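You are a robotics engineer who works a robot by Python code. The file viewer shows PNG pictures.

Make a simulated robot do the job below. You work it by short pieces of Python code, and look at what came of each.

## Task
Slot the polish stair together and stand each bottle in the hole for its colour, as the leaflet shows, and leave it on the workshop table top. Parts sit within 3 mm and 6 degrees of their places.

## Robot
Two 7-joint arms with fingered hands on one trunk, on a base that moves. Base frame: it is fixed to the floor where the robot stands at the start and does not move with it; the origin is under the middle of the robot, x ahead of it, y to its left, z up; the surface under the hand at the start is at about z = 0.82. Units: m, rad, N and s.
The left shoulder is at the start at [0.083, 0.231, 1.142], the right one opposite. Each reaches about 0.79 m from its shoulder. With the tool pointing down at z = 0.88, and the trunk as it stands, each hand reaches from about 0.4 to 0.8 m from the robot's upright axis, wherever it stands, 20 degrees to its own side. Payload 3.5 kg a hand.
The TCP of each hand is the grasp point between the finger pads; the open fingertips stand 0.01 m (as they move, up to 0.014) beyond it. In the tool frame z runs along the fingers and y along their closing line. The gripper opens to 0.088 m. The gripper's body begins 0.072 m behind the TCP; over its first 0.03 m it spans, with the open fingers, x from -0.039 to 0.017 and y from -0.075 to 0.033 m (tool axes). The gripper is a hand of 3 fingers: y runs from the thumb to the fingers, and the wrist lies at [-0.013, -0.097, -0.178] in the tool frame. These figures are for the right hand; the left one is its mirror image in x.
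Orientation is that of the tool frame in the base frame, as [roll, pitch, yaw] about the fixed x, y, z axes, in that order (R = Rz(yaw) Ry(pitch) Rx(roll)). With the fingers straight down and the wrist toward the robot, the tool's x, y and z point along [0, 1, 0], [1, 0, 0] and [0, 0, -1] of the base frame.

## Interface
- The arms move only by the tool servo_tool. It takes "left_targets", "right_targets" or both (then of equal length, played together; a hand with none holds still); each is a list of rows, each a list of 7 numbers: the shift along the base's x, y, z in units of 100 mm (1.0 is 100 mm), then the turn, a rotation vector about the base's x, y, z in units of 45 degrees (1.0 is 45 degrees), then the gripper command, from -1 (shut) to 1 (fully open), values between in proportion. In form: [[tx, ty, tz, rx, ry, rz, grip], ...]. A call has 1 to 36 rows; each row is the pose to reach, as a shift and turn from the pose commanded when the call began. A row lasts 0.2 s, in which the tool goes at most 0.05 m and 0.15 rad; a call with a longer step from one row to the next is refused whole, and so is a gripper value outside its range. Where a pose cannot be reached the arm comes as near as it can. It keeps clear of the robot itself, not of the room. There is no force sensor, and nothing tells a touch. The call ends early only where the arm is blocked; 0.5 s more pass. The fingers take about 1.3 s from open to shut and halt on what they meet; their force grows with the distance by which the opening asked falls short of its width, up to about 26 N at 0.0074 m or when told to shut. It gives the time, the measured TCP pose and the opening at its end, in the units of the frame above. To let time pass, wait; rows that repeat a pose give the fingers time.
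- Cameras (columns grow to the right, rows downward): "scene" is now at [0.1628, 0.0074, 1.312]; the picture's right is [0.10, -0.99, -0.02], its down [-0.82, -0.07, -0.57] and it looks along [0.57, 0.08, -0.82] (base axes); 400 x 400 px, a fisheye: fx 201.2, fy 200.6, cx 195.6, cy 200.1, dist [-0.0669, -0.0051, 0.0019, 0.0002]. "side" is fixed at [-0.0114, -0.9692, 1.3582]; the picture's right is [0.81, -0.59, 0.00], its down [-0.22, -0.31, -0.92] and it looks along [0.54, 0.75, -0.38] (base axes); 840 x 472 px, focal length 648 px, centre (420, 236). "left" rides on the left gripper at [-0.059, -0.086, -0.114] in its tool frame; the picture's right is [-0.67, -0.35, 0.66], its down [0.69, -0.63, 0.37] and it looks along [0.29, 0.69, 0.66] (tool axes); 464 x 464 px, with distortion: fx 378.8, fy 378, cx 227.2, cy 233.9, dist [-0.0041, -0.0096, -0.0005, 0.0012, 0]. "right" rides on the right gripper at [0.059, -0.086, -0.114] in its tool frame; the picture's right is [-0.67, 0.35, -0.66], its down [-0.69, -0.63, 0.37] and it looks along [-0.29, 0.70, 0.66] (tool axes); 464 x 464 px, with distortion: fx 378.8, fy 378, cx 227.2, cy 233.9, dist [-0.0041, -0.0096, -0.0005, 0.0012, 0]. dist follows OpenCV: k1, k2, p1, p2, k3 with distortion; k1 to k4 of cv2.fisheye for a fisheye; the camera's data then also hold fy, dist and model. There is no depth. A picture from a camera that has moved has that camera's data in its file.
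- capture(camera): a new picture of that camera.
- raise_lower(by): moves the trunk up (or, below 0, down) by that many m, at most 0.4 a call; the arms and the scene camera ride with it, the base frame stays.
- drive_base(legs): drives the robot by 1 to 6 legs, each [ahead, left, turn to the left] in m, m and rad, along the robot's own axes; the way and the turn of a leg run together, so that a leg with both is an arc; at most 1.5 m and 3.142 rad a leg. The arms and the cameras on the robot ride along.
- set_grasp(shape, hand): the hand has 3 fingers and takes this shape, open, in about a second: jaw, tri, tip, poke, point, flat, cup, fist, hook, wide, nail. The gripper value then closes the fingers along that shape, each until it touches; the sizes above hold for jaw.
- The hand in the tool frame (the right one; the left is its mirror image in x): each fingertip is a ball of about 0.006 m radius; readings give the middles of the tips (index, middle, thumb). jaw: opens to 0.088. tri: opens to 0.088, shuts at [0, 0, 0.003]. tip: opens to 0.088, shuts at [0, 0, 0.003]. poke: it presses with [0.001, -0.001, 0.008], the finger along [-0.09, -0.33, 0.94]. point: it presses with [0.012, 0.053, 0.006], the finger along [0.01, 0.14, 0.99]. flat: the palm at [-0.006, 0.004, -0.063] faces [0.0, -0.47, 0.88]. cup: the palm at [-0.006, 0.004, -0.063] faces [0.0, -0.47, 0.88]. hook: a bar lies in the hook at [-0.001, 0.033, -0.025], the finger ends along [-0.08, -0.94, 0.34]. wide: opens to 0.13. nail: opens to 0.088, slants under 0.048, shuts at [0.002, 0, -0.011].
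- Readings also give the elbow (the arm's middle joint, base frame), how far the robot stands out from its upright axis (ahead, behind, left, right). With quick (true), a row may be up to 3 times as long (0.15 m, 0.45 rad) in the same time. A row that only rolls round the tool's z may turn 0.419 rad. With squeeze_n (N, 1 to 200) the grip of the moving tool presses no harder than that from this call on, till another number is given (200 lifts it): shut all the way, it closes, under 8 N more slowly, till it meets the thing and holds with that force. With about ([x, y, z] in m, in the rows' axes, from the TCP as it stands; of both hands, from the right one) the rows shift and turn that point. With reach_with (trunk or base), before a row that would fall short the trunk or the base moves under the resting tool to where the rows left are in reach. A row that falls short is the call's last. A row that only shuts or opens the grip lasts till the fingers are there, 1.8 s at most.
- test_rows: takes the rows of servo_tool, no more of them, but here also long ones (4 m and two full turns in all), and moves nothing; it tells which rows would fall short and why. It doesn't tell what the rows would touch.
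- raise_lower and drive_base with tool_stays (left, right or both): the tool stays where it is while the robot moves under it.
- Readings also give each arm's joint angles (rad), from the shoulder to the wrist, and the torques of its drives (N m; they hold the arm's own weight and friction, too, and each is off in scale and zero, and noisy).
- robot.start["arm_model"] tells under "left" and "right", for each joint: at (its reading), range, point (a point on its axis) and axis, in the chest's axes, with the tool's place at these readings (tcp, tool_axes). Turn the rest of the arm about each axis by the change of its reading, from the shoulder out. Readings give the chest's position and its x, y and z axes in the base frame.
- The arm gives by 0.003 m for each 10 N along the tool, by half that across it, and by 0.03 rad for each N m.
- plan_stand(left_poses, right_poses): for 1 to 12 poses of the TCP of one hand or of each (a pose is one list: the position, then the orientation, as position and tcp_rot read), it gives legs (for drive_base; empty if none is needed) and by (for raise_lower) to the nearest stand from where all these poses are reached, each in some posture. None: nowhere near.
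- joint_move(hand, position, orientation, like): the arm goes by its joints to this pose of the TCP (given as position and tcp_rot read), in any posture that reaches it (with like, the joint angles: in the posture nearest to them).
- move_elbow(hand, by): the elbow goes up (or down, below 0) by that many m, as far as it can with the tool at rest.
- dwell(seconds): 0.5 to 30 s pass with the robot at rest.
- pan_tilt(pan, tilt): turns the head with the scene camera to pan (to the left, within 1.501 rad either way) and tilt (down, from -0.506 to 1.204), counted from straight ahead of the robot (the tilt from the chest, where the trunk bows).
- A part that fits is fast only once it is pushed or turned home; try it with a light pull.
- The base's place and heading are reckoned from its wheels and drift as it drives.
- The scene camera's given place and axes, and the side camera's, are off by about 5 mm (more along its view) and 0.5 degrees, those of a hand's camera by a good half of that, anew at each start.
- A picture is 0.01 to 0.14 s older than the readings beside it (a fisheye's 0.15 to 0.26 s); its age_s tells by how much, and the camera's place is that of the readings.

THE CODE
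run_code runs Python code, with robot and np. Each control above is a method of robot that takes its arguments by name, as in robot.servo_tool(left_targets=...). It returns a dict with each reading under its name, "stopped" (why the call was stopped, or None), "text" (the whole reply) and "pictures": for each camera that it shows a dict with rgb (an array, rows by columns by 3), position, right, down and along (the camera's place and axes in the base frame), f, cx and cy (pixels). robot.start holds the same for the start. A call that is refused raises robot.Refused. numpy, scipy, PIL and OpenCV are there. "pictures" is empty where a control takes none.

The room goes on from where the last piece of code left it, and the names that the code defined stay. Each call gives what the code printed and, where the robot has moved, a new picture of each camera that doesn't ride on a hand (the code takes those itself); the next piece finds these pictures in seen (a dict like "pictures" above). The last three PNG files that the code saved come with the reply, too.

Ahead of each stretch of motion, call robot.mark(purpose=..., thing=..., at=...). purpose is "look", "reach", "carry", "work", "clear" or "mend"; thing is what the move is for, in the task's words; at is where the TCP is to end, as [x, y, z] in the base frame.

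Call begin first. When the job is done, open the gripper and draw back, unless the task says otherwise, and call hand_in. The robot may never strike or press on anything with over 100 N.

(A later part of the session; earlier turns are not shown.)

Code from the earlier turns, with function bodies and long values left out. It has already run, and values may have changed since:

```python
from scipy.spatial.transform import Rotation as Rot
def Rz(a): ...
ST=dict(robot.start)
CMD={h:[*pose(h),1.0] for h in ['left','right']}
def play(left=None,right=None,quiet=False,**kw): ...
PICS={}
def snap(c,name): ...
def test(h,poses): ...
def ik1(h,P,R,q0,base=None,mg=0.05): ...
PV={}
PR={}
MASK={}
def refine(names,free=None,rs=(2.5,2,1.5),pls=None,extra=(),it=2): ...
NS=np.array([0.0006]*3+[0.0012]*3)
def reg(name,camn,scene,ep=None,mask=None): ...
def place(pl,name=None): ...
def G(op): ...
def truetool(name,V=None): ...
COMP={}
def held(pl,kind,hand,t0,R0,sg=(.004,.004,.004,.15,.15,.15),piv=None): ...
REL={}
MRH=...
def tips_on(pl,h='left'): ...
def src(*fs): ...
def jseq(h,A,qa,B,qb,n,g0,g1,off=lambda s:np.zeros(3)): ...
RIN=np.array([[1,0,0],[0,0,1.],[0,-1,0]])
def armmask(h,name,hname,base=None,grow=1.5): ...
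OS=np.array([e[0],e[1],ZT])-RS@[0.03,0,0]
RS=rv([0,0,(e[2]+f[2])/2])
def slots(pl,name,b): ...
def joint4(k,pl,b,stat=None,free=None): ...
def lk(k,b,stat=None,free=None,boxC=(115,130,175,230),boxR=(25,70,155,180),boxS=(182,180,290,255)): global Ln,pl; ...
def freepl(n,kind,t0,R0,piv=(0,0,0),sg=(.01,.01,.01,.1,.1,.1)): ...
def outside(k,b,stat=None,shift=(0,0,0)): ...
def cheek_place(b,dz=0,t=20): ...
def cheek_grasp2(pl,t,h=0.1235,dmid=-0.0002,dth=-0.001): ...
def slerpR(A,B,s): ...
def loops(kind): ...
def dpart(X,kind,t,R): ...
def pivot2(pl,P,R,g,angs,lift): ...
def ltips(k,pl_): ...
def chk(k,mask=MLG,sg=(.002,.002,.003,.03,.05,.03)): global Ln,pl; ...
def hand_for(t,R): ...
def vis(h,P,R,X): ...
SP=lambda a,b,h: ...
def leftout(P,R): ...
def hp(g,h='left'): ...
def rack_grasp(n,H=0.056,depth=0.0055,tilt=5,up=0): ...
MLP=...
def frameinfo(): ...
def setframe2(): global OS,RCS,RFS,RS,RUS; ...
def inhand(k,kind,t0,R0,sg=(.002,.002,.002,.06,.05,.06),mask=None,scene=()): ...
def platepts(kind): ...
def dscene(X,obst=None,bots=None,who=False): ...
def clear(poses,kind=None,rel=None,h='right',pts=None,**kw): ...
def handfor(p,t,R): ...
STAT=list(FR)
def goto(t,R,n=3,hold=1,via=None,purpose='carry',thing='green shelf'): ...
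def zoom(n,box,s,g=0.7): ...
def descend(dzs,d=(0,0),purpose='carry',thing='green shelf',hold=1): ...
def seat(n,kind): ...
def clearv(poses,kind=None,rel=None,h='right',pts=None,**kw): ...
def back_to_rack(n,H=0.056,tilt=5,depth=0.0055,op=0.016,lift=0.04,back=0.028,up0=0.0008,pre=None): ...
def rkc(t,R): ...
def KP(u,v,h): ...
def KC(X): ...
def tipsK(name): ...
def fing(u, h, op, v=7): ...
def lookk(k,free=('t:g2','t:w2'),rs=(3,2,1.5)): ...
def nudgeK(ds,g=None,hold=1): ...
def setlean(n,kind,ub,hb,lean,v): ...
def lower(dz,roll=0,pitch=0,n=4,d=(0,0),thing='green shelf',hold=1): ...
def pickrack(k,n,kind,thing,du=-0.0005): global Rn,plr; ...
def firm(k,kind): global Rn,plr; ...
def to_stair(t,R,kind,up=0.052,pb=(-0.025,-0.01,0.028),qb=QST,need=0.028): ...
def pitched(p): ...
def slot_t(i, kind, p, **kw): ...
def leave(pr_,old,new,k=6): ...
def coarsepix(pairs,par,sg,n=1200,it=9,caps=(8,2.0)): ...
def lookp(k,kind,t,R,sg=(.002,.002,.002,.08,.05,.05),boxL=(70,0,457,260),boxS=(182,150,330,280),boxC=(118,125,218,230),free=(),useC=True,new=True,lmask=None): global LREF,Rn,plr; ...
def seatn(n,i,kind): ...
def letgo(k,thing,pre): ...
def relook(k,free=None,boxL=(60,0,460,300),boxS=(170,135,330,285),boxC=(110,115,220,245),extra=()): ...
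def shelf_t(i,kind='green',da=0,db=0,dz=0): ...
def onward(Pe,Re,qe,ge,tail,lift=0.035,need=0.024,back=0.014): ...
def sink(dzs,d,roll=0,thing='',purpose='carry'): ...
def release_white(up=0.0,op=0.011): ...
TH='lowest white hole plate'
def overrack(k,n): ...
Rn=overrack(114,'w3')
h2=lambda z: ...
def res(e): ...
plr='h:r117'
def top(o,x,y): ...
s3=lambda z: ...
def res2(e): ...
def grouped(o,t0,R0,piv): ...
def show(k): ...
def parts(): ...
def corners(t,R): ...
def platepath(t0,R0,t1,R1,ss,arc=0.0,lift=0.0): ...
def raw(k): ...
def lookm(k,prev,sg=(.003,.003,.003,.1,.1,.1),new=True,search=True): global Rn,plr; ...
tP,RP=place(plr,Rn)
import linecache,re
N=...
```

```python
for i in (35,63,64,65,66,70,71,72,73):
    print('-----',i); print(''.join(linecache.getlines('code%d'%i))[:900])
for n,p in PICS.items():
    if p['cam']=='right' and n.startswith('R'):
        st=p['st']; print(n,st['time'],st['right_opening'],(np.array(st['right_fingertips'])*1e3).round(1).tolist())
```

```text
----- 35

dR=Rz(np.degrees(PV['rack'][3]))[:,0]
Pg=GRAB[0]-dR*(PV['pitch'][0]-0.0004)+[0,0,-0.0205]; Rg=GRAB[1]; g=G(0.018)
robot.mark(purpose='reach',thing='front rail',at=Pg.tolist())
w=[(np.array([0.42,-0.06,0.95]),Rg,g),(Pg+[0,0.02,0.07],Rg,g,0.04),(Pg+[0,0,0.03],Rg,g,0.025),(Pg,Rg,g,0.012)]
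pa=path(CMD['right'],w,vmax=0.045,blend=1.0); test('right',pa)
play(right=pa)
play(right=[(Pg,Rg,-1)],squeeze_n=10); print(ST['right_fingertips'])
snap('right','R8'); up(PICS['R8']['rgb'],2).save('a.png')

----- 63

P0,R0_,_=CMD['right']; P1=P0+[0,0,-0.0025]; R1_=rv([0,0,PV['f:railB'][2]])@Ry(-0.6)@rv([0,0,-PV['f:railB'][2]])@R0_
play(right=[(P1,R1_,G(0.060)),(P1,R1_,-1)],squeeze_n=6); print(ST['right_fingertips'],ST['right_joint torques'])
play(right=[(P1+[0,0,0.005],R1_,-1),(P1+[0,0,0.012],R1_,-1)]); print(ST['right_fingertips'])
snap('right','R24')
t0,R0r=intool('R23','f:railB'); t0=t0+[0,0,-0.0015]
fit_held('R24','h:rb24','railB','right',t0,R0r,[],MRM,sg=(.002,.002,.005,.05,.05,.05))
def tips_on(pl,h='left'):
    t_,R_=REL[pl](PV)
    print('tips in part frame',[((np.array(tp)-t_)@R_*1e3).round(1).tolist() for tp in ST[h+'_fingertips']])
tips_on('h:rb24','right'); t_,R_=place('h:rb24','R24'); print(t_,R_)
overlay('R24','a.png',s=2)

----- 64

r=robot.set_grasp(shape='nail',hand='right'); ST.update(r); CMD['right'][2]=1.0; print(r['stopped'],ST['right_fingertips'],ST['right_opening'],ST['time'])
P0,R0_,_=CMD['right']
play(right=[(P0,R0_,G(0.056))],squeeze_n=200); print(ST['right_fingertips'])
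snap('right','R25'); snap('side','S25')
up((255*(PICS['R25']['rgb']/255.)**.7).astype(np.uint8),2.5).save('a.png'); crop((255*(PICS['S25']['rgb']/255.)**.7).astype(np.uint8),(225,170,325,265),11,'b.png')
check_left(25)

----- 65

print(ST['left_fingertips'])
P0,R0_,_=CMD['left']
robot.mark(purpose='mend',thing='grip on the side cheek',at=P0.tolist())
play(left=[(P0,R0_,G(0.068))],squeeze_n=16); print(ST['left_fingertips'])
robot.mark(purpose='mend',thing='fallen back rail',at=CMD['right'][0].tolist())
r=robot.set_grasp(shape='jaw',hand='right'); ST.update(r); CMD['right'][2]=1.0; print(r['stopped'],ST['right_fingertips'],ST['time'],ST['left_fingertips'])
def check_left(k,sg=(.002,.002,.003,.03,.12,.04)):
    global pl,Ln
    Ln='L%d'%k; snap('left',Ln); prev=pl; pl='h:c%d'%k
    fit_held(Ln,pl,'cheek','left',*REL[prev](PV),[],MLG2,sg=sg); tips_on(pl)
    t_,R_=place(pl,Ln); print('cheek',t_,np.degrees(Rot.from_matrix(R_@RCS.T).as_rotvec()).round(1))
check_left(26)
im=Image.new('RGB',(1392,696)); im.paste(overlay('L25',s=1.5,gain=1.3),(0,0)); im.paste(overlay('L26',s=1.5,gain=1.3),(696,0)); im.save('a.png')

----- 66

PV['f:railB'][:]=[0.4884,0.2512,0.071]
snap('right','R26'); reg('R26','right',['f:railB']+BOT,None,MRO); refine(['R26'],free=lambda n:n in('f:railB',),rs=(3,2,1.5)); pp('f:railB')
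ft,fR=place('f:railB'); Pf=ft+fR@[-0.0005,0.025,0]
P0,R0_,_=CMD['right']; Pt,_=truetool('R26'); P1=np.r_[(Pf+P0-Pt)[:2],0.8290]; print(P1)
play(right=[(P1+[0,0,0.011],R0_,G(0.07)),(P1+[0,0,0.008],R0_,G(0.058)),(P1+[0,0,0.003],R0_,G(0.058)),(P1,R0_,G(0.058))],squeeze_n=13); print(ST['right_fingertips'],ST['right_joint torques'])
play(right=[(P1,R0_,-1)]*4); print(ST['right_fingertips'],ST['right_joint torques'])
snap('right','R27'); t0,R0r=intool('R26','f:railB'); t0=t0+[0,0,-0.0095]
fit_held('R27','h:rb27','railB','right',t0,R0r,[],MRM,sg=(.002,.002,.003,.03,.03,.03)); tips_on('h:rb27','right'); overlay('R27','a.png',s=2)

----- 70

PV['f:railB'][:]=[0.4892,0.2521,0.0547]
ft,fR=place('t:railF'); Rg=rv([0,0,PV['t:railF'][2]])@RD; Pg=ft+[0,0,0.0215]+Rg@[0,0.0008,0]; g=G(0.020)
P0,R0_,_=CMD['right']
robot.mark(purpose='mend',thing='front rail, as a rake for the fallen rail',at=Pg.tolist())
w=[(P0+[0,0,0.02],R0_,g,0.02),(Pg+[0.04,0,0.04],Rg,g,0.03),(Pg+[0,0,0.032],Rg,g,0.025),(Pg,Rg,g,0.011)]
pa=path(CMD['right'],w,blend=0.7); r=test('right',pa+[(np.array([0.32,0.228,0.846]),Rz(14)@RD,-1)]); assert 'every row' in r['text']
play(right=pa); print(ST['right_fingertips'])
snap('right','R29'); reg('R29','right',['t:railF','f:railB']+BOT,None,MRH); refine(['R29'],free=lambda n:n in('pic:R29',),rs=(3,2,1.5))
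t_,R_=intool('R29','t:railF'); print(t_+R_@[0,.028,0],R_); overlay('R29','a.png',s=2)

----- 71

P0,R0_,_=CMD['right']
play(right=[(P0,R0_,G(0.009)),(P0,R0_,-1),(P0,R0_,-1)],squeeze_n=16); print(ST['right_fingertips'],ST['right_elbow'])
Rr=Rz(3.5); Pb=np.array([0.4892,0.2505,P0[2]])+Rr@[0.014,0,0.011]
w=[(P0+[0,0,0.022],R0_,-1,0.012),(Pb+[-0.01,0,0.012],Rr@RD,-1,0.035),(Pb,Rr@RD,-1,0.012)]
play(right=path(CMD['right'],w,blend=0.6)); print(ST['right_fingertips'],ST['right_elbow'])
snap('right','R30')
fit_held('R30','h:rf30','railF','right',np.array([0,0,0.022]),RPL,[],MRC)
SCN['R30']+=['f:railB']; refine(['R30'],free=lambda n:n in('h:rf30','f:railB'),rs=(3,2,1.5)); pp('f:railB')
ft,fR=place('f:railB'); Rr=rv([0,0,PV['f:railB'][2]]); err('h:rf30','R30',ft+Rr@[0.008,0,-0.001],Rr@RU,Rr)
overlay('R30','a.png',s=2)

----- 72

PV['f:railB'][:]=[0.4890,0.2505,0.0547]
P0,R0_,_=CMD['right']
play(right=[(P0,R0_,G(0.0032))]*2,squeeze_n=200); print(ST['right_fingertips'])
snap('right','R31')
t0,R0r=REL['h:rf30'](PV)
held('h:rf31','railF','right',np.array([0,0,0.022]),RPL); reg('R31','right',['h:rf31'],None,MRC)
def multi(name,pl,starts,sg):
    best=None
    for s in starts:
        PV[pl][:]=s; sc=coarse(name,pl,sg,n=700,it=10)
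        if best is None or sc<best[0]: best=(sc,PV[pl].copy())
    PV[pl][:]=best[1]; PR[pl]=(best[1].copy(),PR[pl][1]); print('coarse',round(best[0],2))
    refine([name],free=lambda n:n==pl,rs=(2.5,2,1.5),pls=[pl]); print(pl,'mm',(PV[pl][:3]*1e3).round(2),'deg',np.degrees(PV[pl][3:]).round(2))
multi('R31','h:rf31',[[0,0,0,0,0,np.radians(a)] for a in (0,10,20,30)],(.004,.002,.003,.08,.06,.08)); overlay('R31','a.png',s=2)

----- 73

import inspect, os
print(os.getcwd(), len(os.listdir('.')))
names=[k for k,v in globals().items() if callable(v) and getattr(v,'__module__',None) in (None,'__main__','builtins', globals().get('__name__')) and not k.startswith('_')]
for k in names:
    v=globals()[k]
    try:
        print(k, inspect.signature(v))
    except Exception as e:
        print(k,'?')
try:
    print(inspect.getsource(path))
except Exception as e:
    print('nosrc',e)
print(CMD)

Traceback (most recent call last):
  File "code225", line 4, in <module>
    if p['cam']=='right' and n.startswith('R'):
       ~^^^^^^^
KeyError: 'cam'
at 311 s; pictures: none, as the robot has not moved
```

```python
for n,p in PICS.items():
    if p.get('cam')=='right' and 'st' in p:
        st=p['st']
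        if st['right_opening']<0.012: print(n,st['time'],st['right_opening'],(np.array(st['right_fingertips'])*1e3).round(1).tolist())
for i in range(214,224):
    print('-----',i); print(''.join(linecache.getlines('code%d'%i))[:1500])
```

```text
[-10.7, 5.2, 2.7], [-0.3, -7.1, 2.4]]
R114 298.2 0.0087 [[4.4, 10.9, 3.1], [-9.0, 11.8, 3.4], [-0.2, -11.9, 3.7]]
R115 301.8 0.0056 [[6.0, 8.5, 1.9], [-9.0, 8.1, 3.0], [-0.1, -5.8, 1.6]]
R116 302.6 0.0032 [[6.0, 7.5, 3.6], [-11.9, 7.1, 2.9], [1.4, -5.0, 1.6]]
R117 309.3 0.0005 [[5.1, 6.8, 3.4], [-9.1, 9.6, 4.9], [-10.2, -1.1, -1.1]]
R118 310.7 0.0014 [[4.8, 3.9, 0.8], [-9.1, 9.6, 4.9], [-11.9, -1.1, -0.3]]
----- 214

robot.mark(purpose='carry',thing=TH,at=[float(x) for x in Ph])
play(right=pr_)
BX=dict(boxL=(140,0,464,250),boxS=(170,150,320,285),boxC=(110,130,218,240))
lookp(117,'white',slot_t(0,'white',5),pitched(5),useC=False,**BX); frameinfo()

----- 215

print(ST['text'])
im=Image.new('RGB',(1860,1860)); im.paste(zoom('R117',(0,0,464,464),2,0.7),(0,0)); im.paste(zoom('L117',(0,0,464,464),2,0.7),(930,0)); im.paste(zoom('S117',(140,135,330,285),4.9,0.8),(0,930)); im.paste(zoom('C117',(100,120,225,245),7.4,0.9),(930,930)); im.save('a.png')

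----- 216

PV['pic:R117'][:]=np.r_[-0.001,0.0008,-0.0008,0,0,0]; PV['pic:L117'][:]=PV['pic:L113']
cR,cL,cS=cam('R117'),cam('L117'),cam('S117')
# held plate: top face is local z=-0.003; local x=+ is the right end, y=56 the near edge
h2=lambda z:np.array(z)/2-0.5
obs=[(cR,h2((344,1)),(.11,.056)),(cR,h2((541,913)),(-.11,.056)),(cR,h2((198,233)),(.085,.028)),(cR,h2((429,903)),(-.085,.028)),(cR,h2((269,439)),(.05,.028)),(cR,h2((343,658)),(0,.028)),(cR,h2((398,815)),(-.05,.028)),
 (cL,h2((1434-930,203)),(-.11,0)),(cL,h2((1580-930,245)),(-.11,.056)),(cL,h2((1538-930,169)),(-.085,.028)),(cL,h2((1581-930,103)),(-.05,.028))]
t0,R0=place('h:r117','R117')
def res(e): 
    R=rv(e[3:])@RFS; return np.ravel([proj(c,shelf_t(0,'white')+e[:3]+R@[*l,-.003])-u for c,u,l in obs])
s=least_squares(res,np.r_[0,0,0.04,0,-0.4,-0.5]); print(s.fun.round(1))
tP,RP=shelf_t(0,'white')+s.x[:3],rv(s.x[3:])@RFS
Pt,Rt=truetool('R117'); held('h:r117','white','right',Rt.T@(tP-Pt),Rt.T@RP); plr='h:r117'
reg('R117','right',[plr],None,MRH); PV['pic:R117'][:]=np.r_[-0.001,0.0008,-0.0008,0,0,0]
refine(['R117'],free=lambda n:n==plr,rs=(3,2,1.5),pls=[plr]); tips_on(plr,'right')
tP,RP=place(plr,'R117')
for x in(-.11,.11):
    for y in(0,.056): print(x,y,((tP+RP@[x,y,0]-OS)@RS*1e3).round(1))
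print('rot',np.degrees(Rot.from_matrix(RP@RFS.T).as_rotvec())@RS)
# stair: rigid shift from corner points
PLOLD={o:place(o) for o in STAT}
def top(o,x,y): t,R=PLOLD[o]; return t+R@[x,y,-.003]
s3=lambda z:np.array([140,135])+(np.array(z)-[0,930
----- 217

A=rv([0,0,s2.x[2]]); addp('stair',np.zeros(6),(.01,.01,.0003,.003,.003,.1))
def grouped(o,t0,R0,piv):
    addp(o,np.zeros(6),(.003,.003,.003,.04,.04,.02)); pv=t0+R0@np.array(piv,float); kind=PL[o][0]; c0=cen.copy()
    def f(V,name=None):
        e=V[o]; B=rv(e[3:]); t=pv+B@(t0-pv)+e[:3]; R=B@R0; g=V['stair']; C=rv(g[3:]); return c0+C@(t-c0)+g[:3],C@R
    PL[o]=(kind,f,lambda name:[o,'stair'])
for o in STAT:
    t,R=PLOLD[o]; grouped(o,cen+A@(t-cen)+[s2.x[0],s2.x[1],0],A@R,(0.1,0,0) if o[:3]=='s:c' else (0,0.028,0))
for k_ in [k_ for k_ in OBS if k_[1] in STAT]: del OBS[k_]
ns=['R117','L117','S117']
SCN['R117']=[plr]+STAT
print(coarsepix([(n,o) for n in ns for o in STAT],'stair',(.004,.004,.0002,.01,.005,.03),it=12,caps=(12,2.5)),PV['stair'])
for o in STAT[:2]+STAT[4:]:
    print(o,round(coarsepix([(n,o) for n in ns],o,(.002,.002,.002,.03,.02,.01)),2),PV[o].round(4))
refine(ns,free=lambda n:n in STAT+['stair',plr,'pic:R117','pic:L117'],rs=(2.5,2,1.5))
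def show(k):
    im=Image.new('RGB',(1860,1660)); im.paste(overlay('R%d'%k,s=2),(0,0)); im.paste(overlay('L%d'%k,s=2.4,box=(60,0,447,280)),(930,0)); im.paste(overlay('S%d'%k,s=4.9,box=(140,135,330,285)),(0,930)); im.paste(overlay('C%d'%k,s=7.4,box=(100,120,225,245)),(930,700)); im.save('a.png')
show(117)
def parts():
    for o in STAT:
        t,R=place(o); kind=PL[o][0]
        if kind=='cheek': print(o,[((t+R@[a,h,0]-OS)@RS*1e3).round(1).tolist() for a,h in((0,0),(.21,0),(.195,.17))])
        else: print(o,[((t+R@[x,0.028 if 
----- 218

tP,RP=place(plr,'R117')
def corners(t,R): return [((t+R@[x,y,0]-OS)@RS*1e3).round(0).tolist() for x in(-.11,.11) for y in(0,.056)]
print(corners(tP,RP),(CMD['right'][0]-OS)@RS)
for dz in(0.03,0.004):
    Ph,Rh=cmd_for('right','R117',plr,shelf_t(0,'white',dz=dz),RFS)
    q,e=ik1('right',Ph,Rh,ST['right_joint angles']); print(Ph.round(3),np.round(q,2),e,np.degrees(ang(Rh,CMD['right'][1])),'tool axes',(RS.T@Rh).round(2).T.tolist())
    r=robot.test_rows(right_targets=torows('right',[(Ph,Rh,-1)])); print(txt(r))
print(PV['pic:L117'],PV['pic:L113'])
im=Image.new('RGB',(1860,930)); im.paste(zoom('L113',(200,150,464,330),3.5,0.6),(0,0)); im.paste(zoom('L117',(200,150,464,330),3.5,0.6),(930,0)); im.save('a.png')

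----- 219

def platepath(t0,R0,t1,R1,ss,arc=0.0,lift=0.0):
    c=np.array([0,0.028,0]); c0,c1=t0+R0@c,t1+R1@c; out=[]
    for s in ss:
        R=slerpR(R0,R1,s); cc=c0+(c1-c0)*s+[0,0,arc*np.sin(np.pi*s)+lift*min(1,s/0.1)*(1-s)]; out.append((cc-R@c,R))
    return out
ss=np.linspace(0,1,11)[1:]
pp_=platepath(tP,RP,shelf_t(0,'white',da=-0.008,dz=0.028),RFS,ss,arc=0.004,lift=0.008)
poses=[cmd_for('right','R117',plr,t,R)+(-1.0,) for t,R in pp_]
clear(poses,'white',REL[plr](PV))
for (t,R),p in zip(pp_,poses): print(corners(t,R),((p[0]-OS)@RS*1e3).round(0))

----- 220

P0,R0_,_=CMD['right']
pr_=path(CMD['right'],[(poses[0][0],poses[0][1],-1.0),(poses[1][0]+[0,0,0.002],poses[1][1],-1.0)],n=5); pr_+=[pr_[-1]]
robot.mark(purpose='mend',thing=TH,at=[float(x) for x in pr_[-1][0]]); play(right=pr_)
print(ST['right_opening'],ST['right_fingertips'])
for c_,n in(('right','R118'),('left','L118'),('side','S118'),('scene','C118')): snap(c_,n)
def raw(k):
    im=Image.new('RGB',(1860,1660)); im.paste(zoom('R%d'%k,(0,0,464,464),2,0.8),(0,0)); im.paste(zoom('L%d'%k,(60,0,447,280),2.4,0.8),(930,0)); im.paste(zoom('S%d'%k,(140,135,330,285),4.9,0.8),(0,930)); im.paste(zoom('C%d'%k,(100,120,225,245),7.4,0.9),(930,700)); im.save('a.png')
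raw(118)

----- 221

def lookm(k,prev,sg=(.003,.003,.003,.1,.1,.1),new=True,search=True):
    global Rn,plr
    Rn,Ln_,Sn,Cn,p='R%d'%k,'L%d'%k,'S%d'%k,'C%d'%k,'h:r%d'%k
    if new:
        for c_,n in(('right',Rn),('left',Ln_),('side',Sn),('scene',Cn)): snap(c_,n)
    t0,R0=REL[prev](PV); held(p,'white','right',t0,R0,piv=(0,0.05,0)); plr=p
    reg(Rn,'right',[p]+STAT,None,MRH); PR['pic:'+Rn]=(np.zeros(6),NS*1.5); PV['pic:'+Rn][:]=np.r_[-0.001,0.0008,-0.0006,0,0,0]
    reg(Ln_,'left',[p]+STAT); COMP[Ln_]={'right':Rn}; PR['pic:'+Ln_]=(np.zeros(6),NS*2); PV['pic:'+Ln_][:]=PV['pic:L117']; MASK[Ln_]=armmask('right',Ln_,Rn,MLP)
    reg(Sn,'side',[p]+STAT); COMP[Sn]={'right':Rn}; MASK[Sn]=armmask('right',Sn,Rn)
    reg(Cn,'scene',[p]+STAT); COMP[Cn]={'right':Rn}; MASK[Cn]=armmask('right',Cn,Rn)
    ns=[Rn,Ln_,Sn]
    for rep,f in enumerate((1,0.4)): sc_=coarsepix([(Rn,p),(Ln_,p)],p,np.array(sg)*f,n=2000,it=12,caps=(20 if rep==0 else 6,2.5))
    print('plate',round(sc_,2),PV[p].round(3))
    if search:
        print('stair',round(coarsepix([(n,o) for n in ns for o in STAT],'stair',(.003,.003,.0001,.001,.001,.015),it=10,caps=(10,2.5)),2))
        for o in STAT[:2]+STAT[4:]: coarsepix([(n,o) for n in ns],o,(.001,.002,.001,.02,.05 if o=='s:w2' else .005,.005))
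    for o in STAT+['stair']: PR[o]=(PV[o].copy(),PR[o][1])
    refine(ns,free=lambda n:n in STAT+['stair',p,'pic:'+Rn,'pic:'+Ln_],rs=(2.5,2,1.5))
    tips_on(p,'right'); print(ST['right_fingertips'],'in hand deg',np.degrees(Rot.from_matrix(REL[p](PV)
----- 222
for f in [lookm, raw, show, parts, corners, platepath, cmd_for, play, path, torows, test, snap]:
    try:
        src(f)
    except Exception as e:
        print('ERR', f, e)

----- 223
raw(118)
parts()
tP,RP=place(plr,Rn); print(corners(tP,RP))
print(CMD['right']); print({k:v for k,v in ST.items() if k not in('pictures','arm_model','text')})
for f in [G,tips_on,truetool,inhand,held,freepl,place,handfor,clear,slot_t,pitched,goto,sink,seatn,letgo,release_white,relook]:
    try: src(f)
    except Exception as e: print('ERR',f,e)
at 311 s; pictures: none, as the robot has not moved
```

```python
for n,p in PICS.items():
    if p.get('cam')=='right' and 'st' in p:
        st=p['st']
        if st['right_opening']<0.008: print(n,st['time'],st['right_opening'],' '.join(str(x) for x in (np.array(st['right_fingertips'])*1e3).round(1).tolist()).replace(', ',','))
```

```text
R4 15.0 0.0 [4.7,7.0,3.9] [-9.2,6.5,3.5] [0.7,-9.2,2.0]
R5 20.0 0.0 [4.1,6.1,3.4] [-8.6,5.9,2.3] [0.0,-6.0,1.4]
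R6 21.6 0.0 [4.1,6.1,3.4] [-12.5,5.1,3.4] [-1.1,-5.5,2.7]
R8 30.6 0.0025 [3.9,6.4,2.6] [-9.3,5.6,4.4] [0.1,-7.7,2.2]
R9 34.7 0.0034 [5.5,5.5,3.8] [-9.4,5.6,3.1] [1.7,-8.2,1.9]
R10 35.9 0.0031 [5.5,5.5,3.8] [-8.9,5.0,4.0] [1.7,-8.2,1.9]
R11 37.0 0.0031 [5.5,5.5,3.8] [-8.9,5.0,4.0] [1.7,-8.2,1.9]
R30 83.2 0.0 [1.2,6.0,3.3] [-9.3,2.2,1.7] [6.2,-7.3,2.6]
R31 84.2 0.0036 [1.2,8.0,2.8] [-8.7,4.4,2.0] [6.0,-8.3,3.3]
R32 84.2 0.0036 [1.2,8.0,2.8] [-8.7,4.4,2.0] [6.0,-8.3,3.3]
R33 86.9 0.0033 [1.2,8.0,2.8] [-9.8,2.5,1.4] [6.3,-7.0,2.4]
R35 89.8 0.0068 [4.4,6.9,2.0] [-9.8,7.2,2.0] [0.2,-6.2,0.8]
R36 92.7 0.0051 [5.0,5.9,3.2] [-9.0,6.7,2.5] [0.6,-7.5,2.2]
R37 95.0 0.0054 [4.7,5.8,3.1] [-9.0,6.7,2.5] [0.6,-7.5,2.2]
R41 110.2 0.0066 [5.1,8.4,1.3] [-8.3,7.8,3.2] [1.3,-6.2,0.6]
R42 111.5 0.0066 [5.1,8.4,1.3] [-8.3,7.8,3.2] [1.3,-6.2,0.6]
R43 112.6 0.0066 [5.1,8.4,1.3] [-8.3,7.8,3.2] [1.3,-6.2,0.6]
R68 167.0 0.0025 [4.7,7.6,3.9] [-8.9,9.2,3.3] [0.5,-8.0,3.2]
R68b 167.0 0.0025 [4.7,7.6,3.9] [-8.9,9.2,3.3] [0.5,-8.0,3.2]
R69 168.7 0.0019 [3.7,7.2,2.9] [-8.7,7.2,3.2] [0.4,-5.5,1.8]
R70 175.5 0.0019 [5.1,7.4,2.9] [-9.5,8.2,2.9] [0.4,-5.5,1.8]
R71 176.9 0.0014 [5.1,7.4,2.9] [-11.2,7.4,1.4] [0.4,-5.5,1.8]
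R72 177.9 0.0019 [4.8,5.8,3.0] [-7.8,7.8,2.4] [-0.3,-6.0,2.5]
R73 179.0 0.002 [4.8,5.8,3.0] [-7.8,7.8,2.4] [-0.3,-6.0,2.5]
R74 180.9 0.002 [4.8,5.8,3.0] [-7.8,7.8,2.4] [-0.3,-6.0,2.5]
R75 183.0 0.0019 [4.8,5.8,3.0] [-7.8,7.8,2.4] [0.8,-5.6,2.4]
R77 194.2 0.0006 [5.3,2.8,1.4] [-10.7,0.6,-0.6] [-1.0,3.0,-0.6]
R83 205.5 0.0062 [5.2,6.7,2.9] [-8.8,7.7,2.6] [-0.5,-6.6,1.1]
R84 212.6 0.0038 [4.8,8.2,2.8] [-8.8,7.7,2.6] [0.3,-8.3,1.1]
R85 213.5 0.0027 [4.2,6.8,3.5] [-6.5,6.8,3.4] [1.1,-5.6,0.5]
R86 214.6 0.0025 [4.2,6.8,3.5] [-6.5,6.8,3.4] [1.5,-4.7,1.9]
R87 215.7 0.0028 [4.6,5.4,3.4] [-5.4,5.9,3.0] [0.7,-6.4,2.5]
R88 217.2 0.0028 [4.5,6.4,3.7] [-5.9,6.4,2.0] [0.7,-6.4,2.5]
R89 218.6 0.0028 [5.2,6.4,3.6] [-5.9,6.4,2.0] [0.7,-6.4,2.5]
R90 220.3 0.0015 [3.9,6.5,3.6] [-11.9,6.8,2.4] [1.0,-4.7,1.0]
R92 232.0 0.0033 [4.3,6.0,3.1] [-10.0,7.3,3.2] [-0.3,-8.8,2.1]
R93 233.1 0.0018 [5.5,5.1,2.9] [-8.1,6.5,3.2] [0.9,-7.4,1.6]
R94 239.3 0.0018 [5.5,5.1,2.9] [-8.1,6.5,3.2] [0.9,-7.4,1.6]
R95 240.4 0.0021 [5.5,5.1,2.9] [-6.7,4.5,3.2] [0.9,-7.4,1.6]
R96 242.2 0.0003 [4.7,6.0,3.1] [-10.3,4.6,2.8] [2.0,-6.2,2.5]
R97 243.8 0.0002 [5.7,6.3,3.5] [-10.3,4.6,2.8] [1.6,-6.4,1.9]
R98 244.9 0.0005 [5.4,4.9,2.6] [-7.5,4.3,3.2] [1.6,-6.4,1.9]
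R100 255.9 0.0048 [4.5,5.6,3.2] [-8.3,6.7,3.2] [-0.4,-7.5,2.1]
R101 256.9 0.0032 [4.5,5.6,3.2] [-9.9,5.6,1.9] [1.0,-6.3,0.5]
R102 263.7 0.003 [4.5,5.6,3.2] [-9.2,6.2,3.1] [1.0,-6.3,0.5]
R103 265.0 0.0025 [5.4,5.7,2.8] [-11.2,6.0,4.1] [0.1,-6.9,1.2]
R104 266.3 0.0024 [5.4,5.7,2.8] [-10.4,5.8,2.6] [0.1,-6.9,1.2]
R105 267.3 0.002 [5.4,5.7,2.8] [-10.4,5.8,2.6] [1.1,-7.1,1.7]
R108 279.5 0.0047 [5.0,5.6,2.9] [-9.1,6.8,2.7] [0.2,-8.9,2.1]
R109 280.5 0.0031 [5.7,4.0,2.7] [-11.2,6.4,2.0] [0.2,-7.5,1.9]
R110 287.3 0.0015 [4.4,5.8,2.7] [-10.7,5.2,2.7] [-0.3,-7.1,2.4]
R111 288.6 0.0013 [4.4,5.8,2.7] [-10.7,5.2,2.7] [-0.3,-7.1,2.4]
R112 290.2 0.0013 [4.4,5.8,2.7] [-10.7,5.2,2.7] [-0.3,-7.1,2.4]
R115 301.8 0.0056 [6.0,8.5,1.9] [-9.0,8.1,3.0] [-0.1,-5.8,1.6]
R116 302.6 0.0032 [6.0,7.5,3.6] [-11.9,7.1,2.9] [1.4,-5.0,1.6]
R117 309.3 0.0005 [5.1,6.8,3.4] [-9.1,9.6,4.9] [-10.2,-1.1,-1.1]
R118 310.7 0.0014 [4.8,3.9,0.8] [-9.1,9.6,4.9] [-11.9,-1.1,-0.3]
at 311 s; pictures: none, as the robot has not moved
```

```python
tP,RP=place(plr,'R118'); tw,Rw=place('s:w2')
# closest points: held plate's lower left end edge, and the middle plate's upper front edge
A0=tP+RP@[-.11,0,.003]; dA=RP@[0,1,0]; B0=tw+Rw@[0,.056,-.003]; dB=Rw@[1,0,0]
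s_=np.linalg.lstsq(np.c_[dA,-dB],B0-A0,rcond=None)[0]; CP=A0+dA*s_[0]; print(s_,((CP-OS)@RS*1e3).round(1),((B0+dB*s_[1]-OS)@RS*1e3).round(1))
P0,R0_,_=CMD['right']; Pt,Rt=truetool('R118'); off=P0-Pt; print('cmd-true',(off*1e3).round(1))
def pivot(u,yaw=28,bias=(0.002,-0.003,0)):
    A=Rz(yaw*u); d=RS@np.array(bias)*u
    return (CP+A@(Pt-CP)+d+off,A@R0_,-1.0),(CP+A@(tP-CP)+d,A@RP),(CP+A@(Pt-CP)+d,A@Rt,-1.0)
us=[0.5-0.5*np.cos(np.pi*i/10) for i in range(1,11)]
pr_=[pivot(u)[0] for u in us]
clear([pivot(u)[2] for u in us])
for u in (0,.5,1): print(corners(*pivot(u)[1]),((pivot(u)[2][0]-OS)@RS*1e3).round(0))
r=test('right',pr_)
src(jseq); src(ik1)
q=ST['right_joint angles']
for p in pr_[1::2]:
    q,e=ik1('right',p[0],p[1],q); print(np.round(q,2),e)
```

```text
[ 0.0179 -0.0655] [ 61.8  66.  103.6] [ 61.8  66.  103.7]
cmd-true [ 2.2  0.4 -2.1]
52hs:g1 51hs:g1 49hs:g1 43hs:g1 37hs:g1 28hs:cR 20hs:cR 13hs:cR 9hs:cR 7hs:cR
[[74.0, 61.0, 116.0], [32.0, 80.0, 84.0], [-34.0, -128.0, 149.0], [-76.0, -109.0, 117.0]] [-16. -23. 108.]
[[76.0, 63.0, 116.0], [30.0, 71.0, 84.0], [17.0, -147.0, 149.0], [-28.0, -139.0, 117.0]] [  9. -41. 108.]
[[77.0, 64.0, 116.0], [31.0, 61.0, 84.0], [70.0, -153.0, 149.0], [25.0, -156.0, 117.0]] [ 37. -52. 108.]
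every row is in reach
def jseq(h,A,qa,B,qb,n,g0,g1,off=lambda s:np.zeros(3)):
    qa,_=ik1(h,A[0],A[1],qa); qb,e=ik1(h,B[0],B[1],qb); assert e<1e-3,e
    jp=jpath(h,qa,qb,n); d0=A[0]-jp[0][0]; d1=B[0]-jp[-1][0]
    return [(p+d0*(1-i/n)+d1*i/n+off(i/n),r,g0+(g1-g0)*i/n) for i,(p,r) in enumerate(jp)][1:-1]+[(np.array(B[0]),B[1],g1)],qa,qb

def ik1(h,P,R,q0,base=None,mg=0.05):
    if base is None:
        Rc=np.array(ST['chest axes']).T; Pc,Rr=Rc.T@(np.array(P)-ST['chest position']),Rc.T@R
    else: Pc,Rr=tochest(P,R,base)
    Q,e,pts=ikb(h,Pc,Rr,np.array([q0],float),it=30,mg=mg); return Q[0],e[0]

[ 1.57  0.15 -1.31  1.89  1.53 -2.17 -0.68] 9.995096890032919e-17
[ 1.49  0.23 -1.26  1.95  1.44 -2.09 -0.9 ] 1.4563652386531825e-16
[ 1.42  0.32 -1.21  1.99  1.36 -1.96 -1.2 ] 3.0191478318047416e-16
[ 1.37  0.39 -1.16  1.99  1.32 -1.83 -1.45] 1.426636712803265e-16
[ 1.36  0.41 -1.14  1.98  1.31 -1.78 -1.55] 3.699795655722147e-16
at 311 s; pictures: scene, side
```

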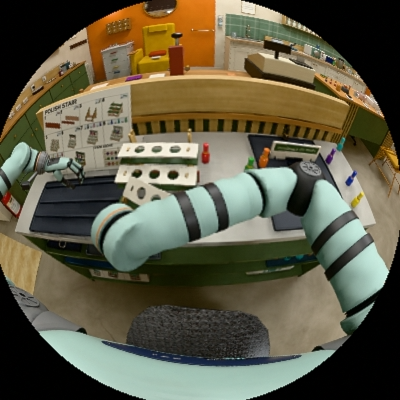

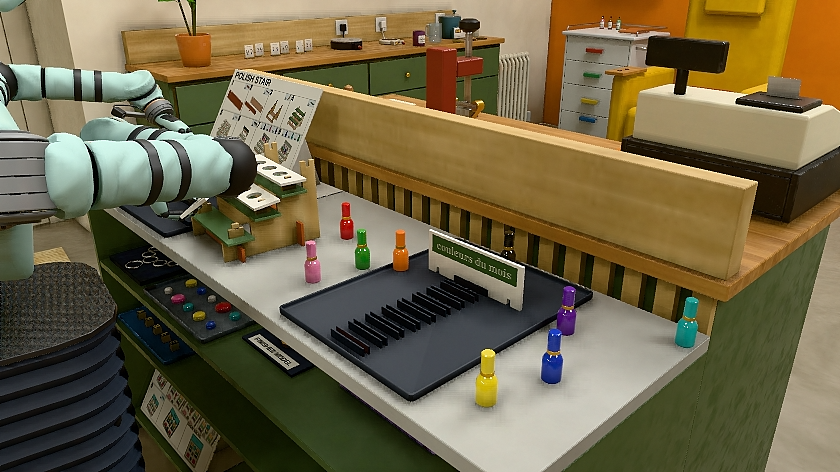

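```python
pr_=[pivot(u,26)[0] for u in us]; pr_+=[pr_[-1]]
robot.mark(purpose='mend',thing=TH,at=[float(x) for x in pr_[-1][0]]); play(right=pr_)
print(ST['right_opening'],ST['right_fingertips'])
tP,RP=lookm(119,'h:r118'); parts()
```

```text
right pos [0.3759 0.2187 0.9285] err mm [-2.9  0.4  1.7] rot err deg [ 0.64 -0.24  0.31] open 0.0005 q [1.375, 0.387, -1.161, 2.005, 1.314, -1.824, -1.456]
t 313.2
0.0005 [[0.006, 0.0022, 0.0007], [-0.0091, 0.0087, 0.0048], [-0.0135, -0.001, -0.0016]]
plate 0.3 [ 0.003 -0.001  0.003  0.047  0.009 -0.1  ]
stair 0.36
R119 n 965 med px 0.26 in1 0.92 pic mm [-0.79  0.61 -0.26] deg [-0.07  0.08  0.01]
L119 n 919 med px 0.20 in1 0.96 pic mm [-0.11 -0.94 -0.2 ] deg [ 0.09 -0.05 -0.04]
S119 n 131 med px 0.17 in1 0.98 pic mm [0. 0. 0.] deg [0. 0. 0.]
tips in part frame [[10.5, 43.9, 6.9], [-3.5, 53.3, 5.3], [-2.9, 49.9, -6.6]]
[[0.006, 0.0022, 0.0007], [-0.0091, 0.0087, 0.0048], [-0.0135, -0.001, -0.0016]] in hand deg [ 52.8  38.  -18.3]
frame [0.3423 0.2691 0.8212] 1.34 spacing 170.33
corners [[73.0, 68.0, 117.0], [30.0, 63.0, 81.0], [61.0, -148.0, 159.0], [19.0, -152.0, 123.0]] rot [-11.5 -40.7   1.1] tcp [ 34.  -50.2 108.7]
s:cL [[0.1, 81.6, -0.5], [210.1, 81.6, -0.3], [194.9, 87.6, 169.6]]
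s:cR [[0.0, -88.5, -1.3], [210.0, -87.6, -1.3], [195.0, -82.7, 168.6]]
t:railF2 [[32.5, -83.0, -4.1], [28.9, 86.8, 2.8]] [ 2.34 -0.7   1.19]
t:railB2 [[158.8, -90.1, 0.8], [158.1, 79.9, -0.4]] [-0.4   0.04  0.24]
s:g3 [[150.2, 86.3, 115.1], [150.2, -83.7, 115.1]] [-0.01 -0.11  0.01]
s:g2 [[89.3, 84.1, 79.3], [89.6, -85.9, 78.6]] [0.23 0.2  0.1 ]
s:g1 [[29.4, 82.9, 42.7], [29.8, -87.1, 42.4]] [0.1  0.08 0.12]
s:w3 [[150.8, 86.1, 138.9], [150.4, -83.9, 138.8]] [ 0.01 -0.26 -0.13]
s:w2 [[89.8, 85.6, 104.8], [89.9, -84.4, 104.6]] [ 0.08 -7.76  0.03]
at 313 s; pictures: scene, side, a.png
```

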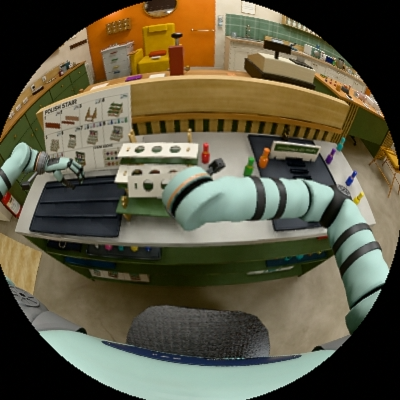

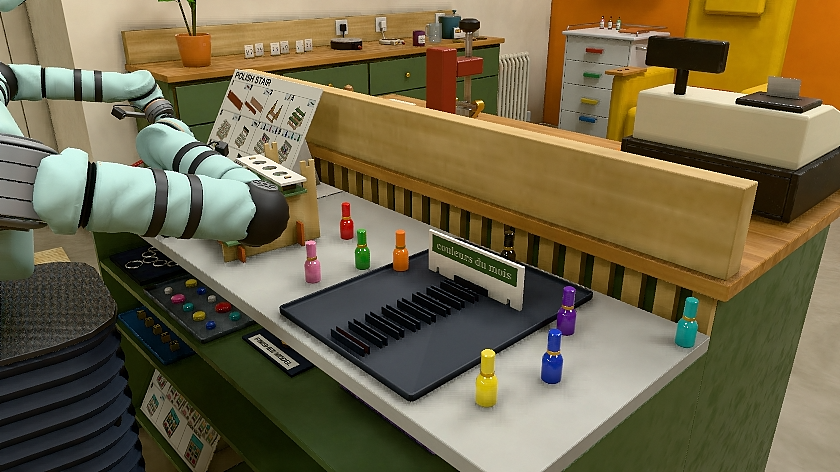

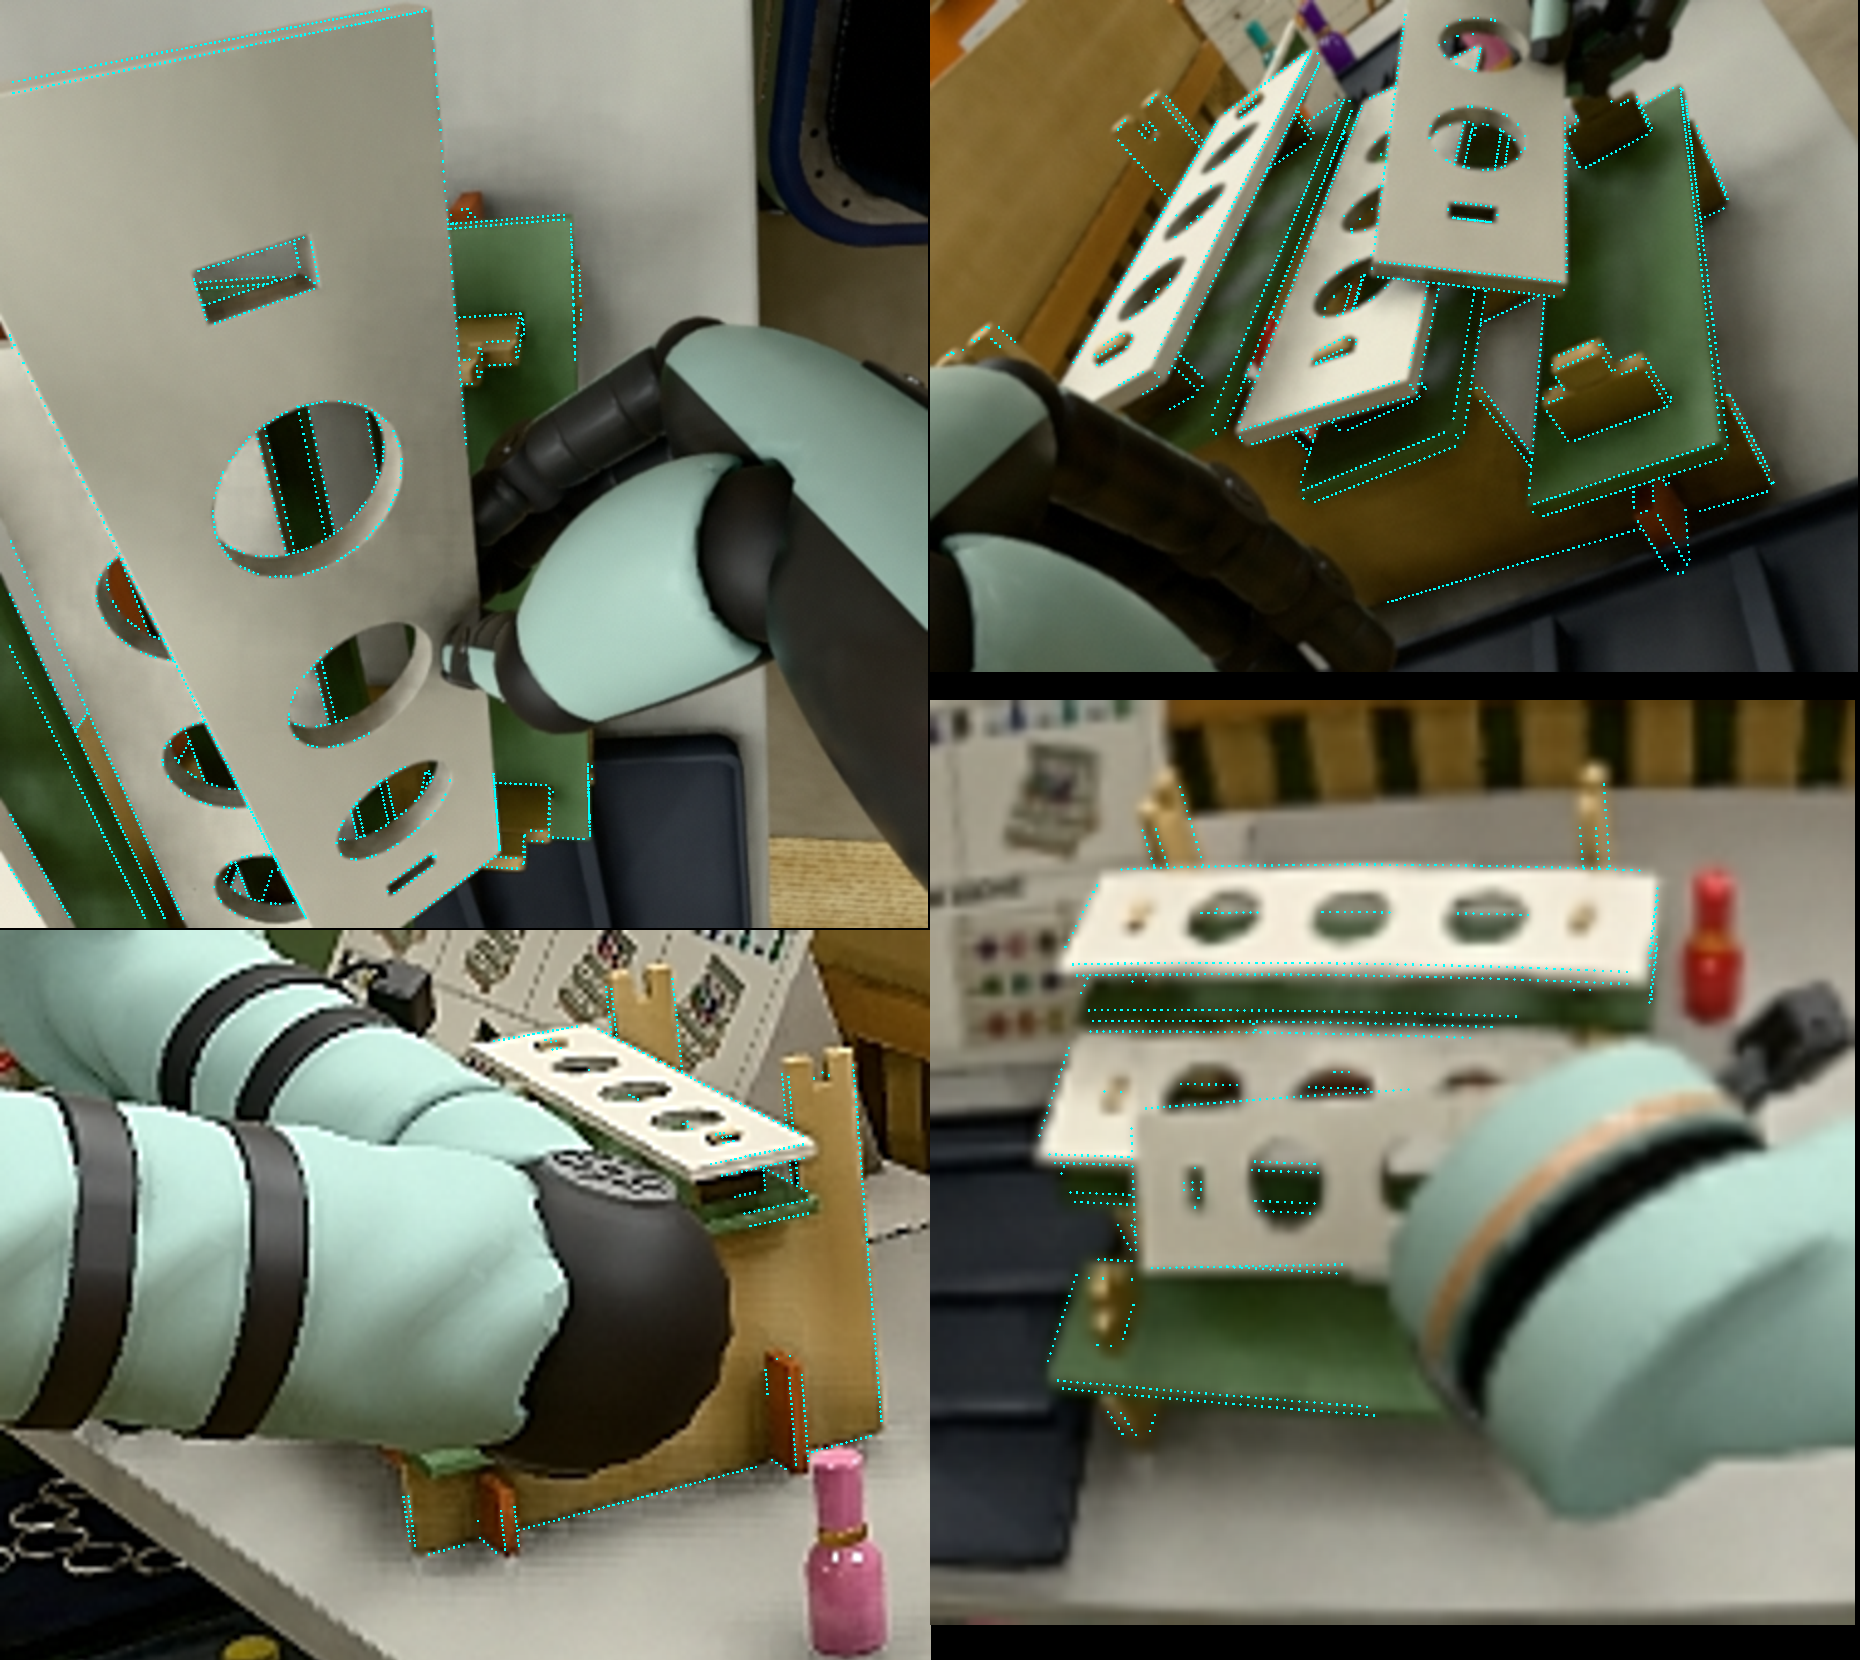

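```python
P0,R0_,_=CMD['right']
robot.mark(purpose='mend',thing=TH,at=[float(x) for x in P0]); play(right=[(P0,R0_,G(0.0032))]*2)
print(ST['right_opening'],ST['right_fingertips'])
for c_,n in(('right','R120'),('left','L120'),('side','S120'),('scene','C120')): snap(c_,n)
raw(120)
```

```text
right pos [0.3779 0.2197 0.9278] err mm [-0.9  1.4  1. ] rot err deg [0.15 0.03 0.18] open 0.0035 q [1.381, 0.384, -1.162, 1.998, 1.323, -1.831, -1.45]
t 313.9
0.0035 [[0.005, 0.0053, 0.0025], [-0.0082, 0.0117, 0.0059], [-0.0153, -0.003, -0.002]]
at 314 s; pictures: scene, side, a.png
```

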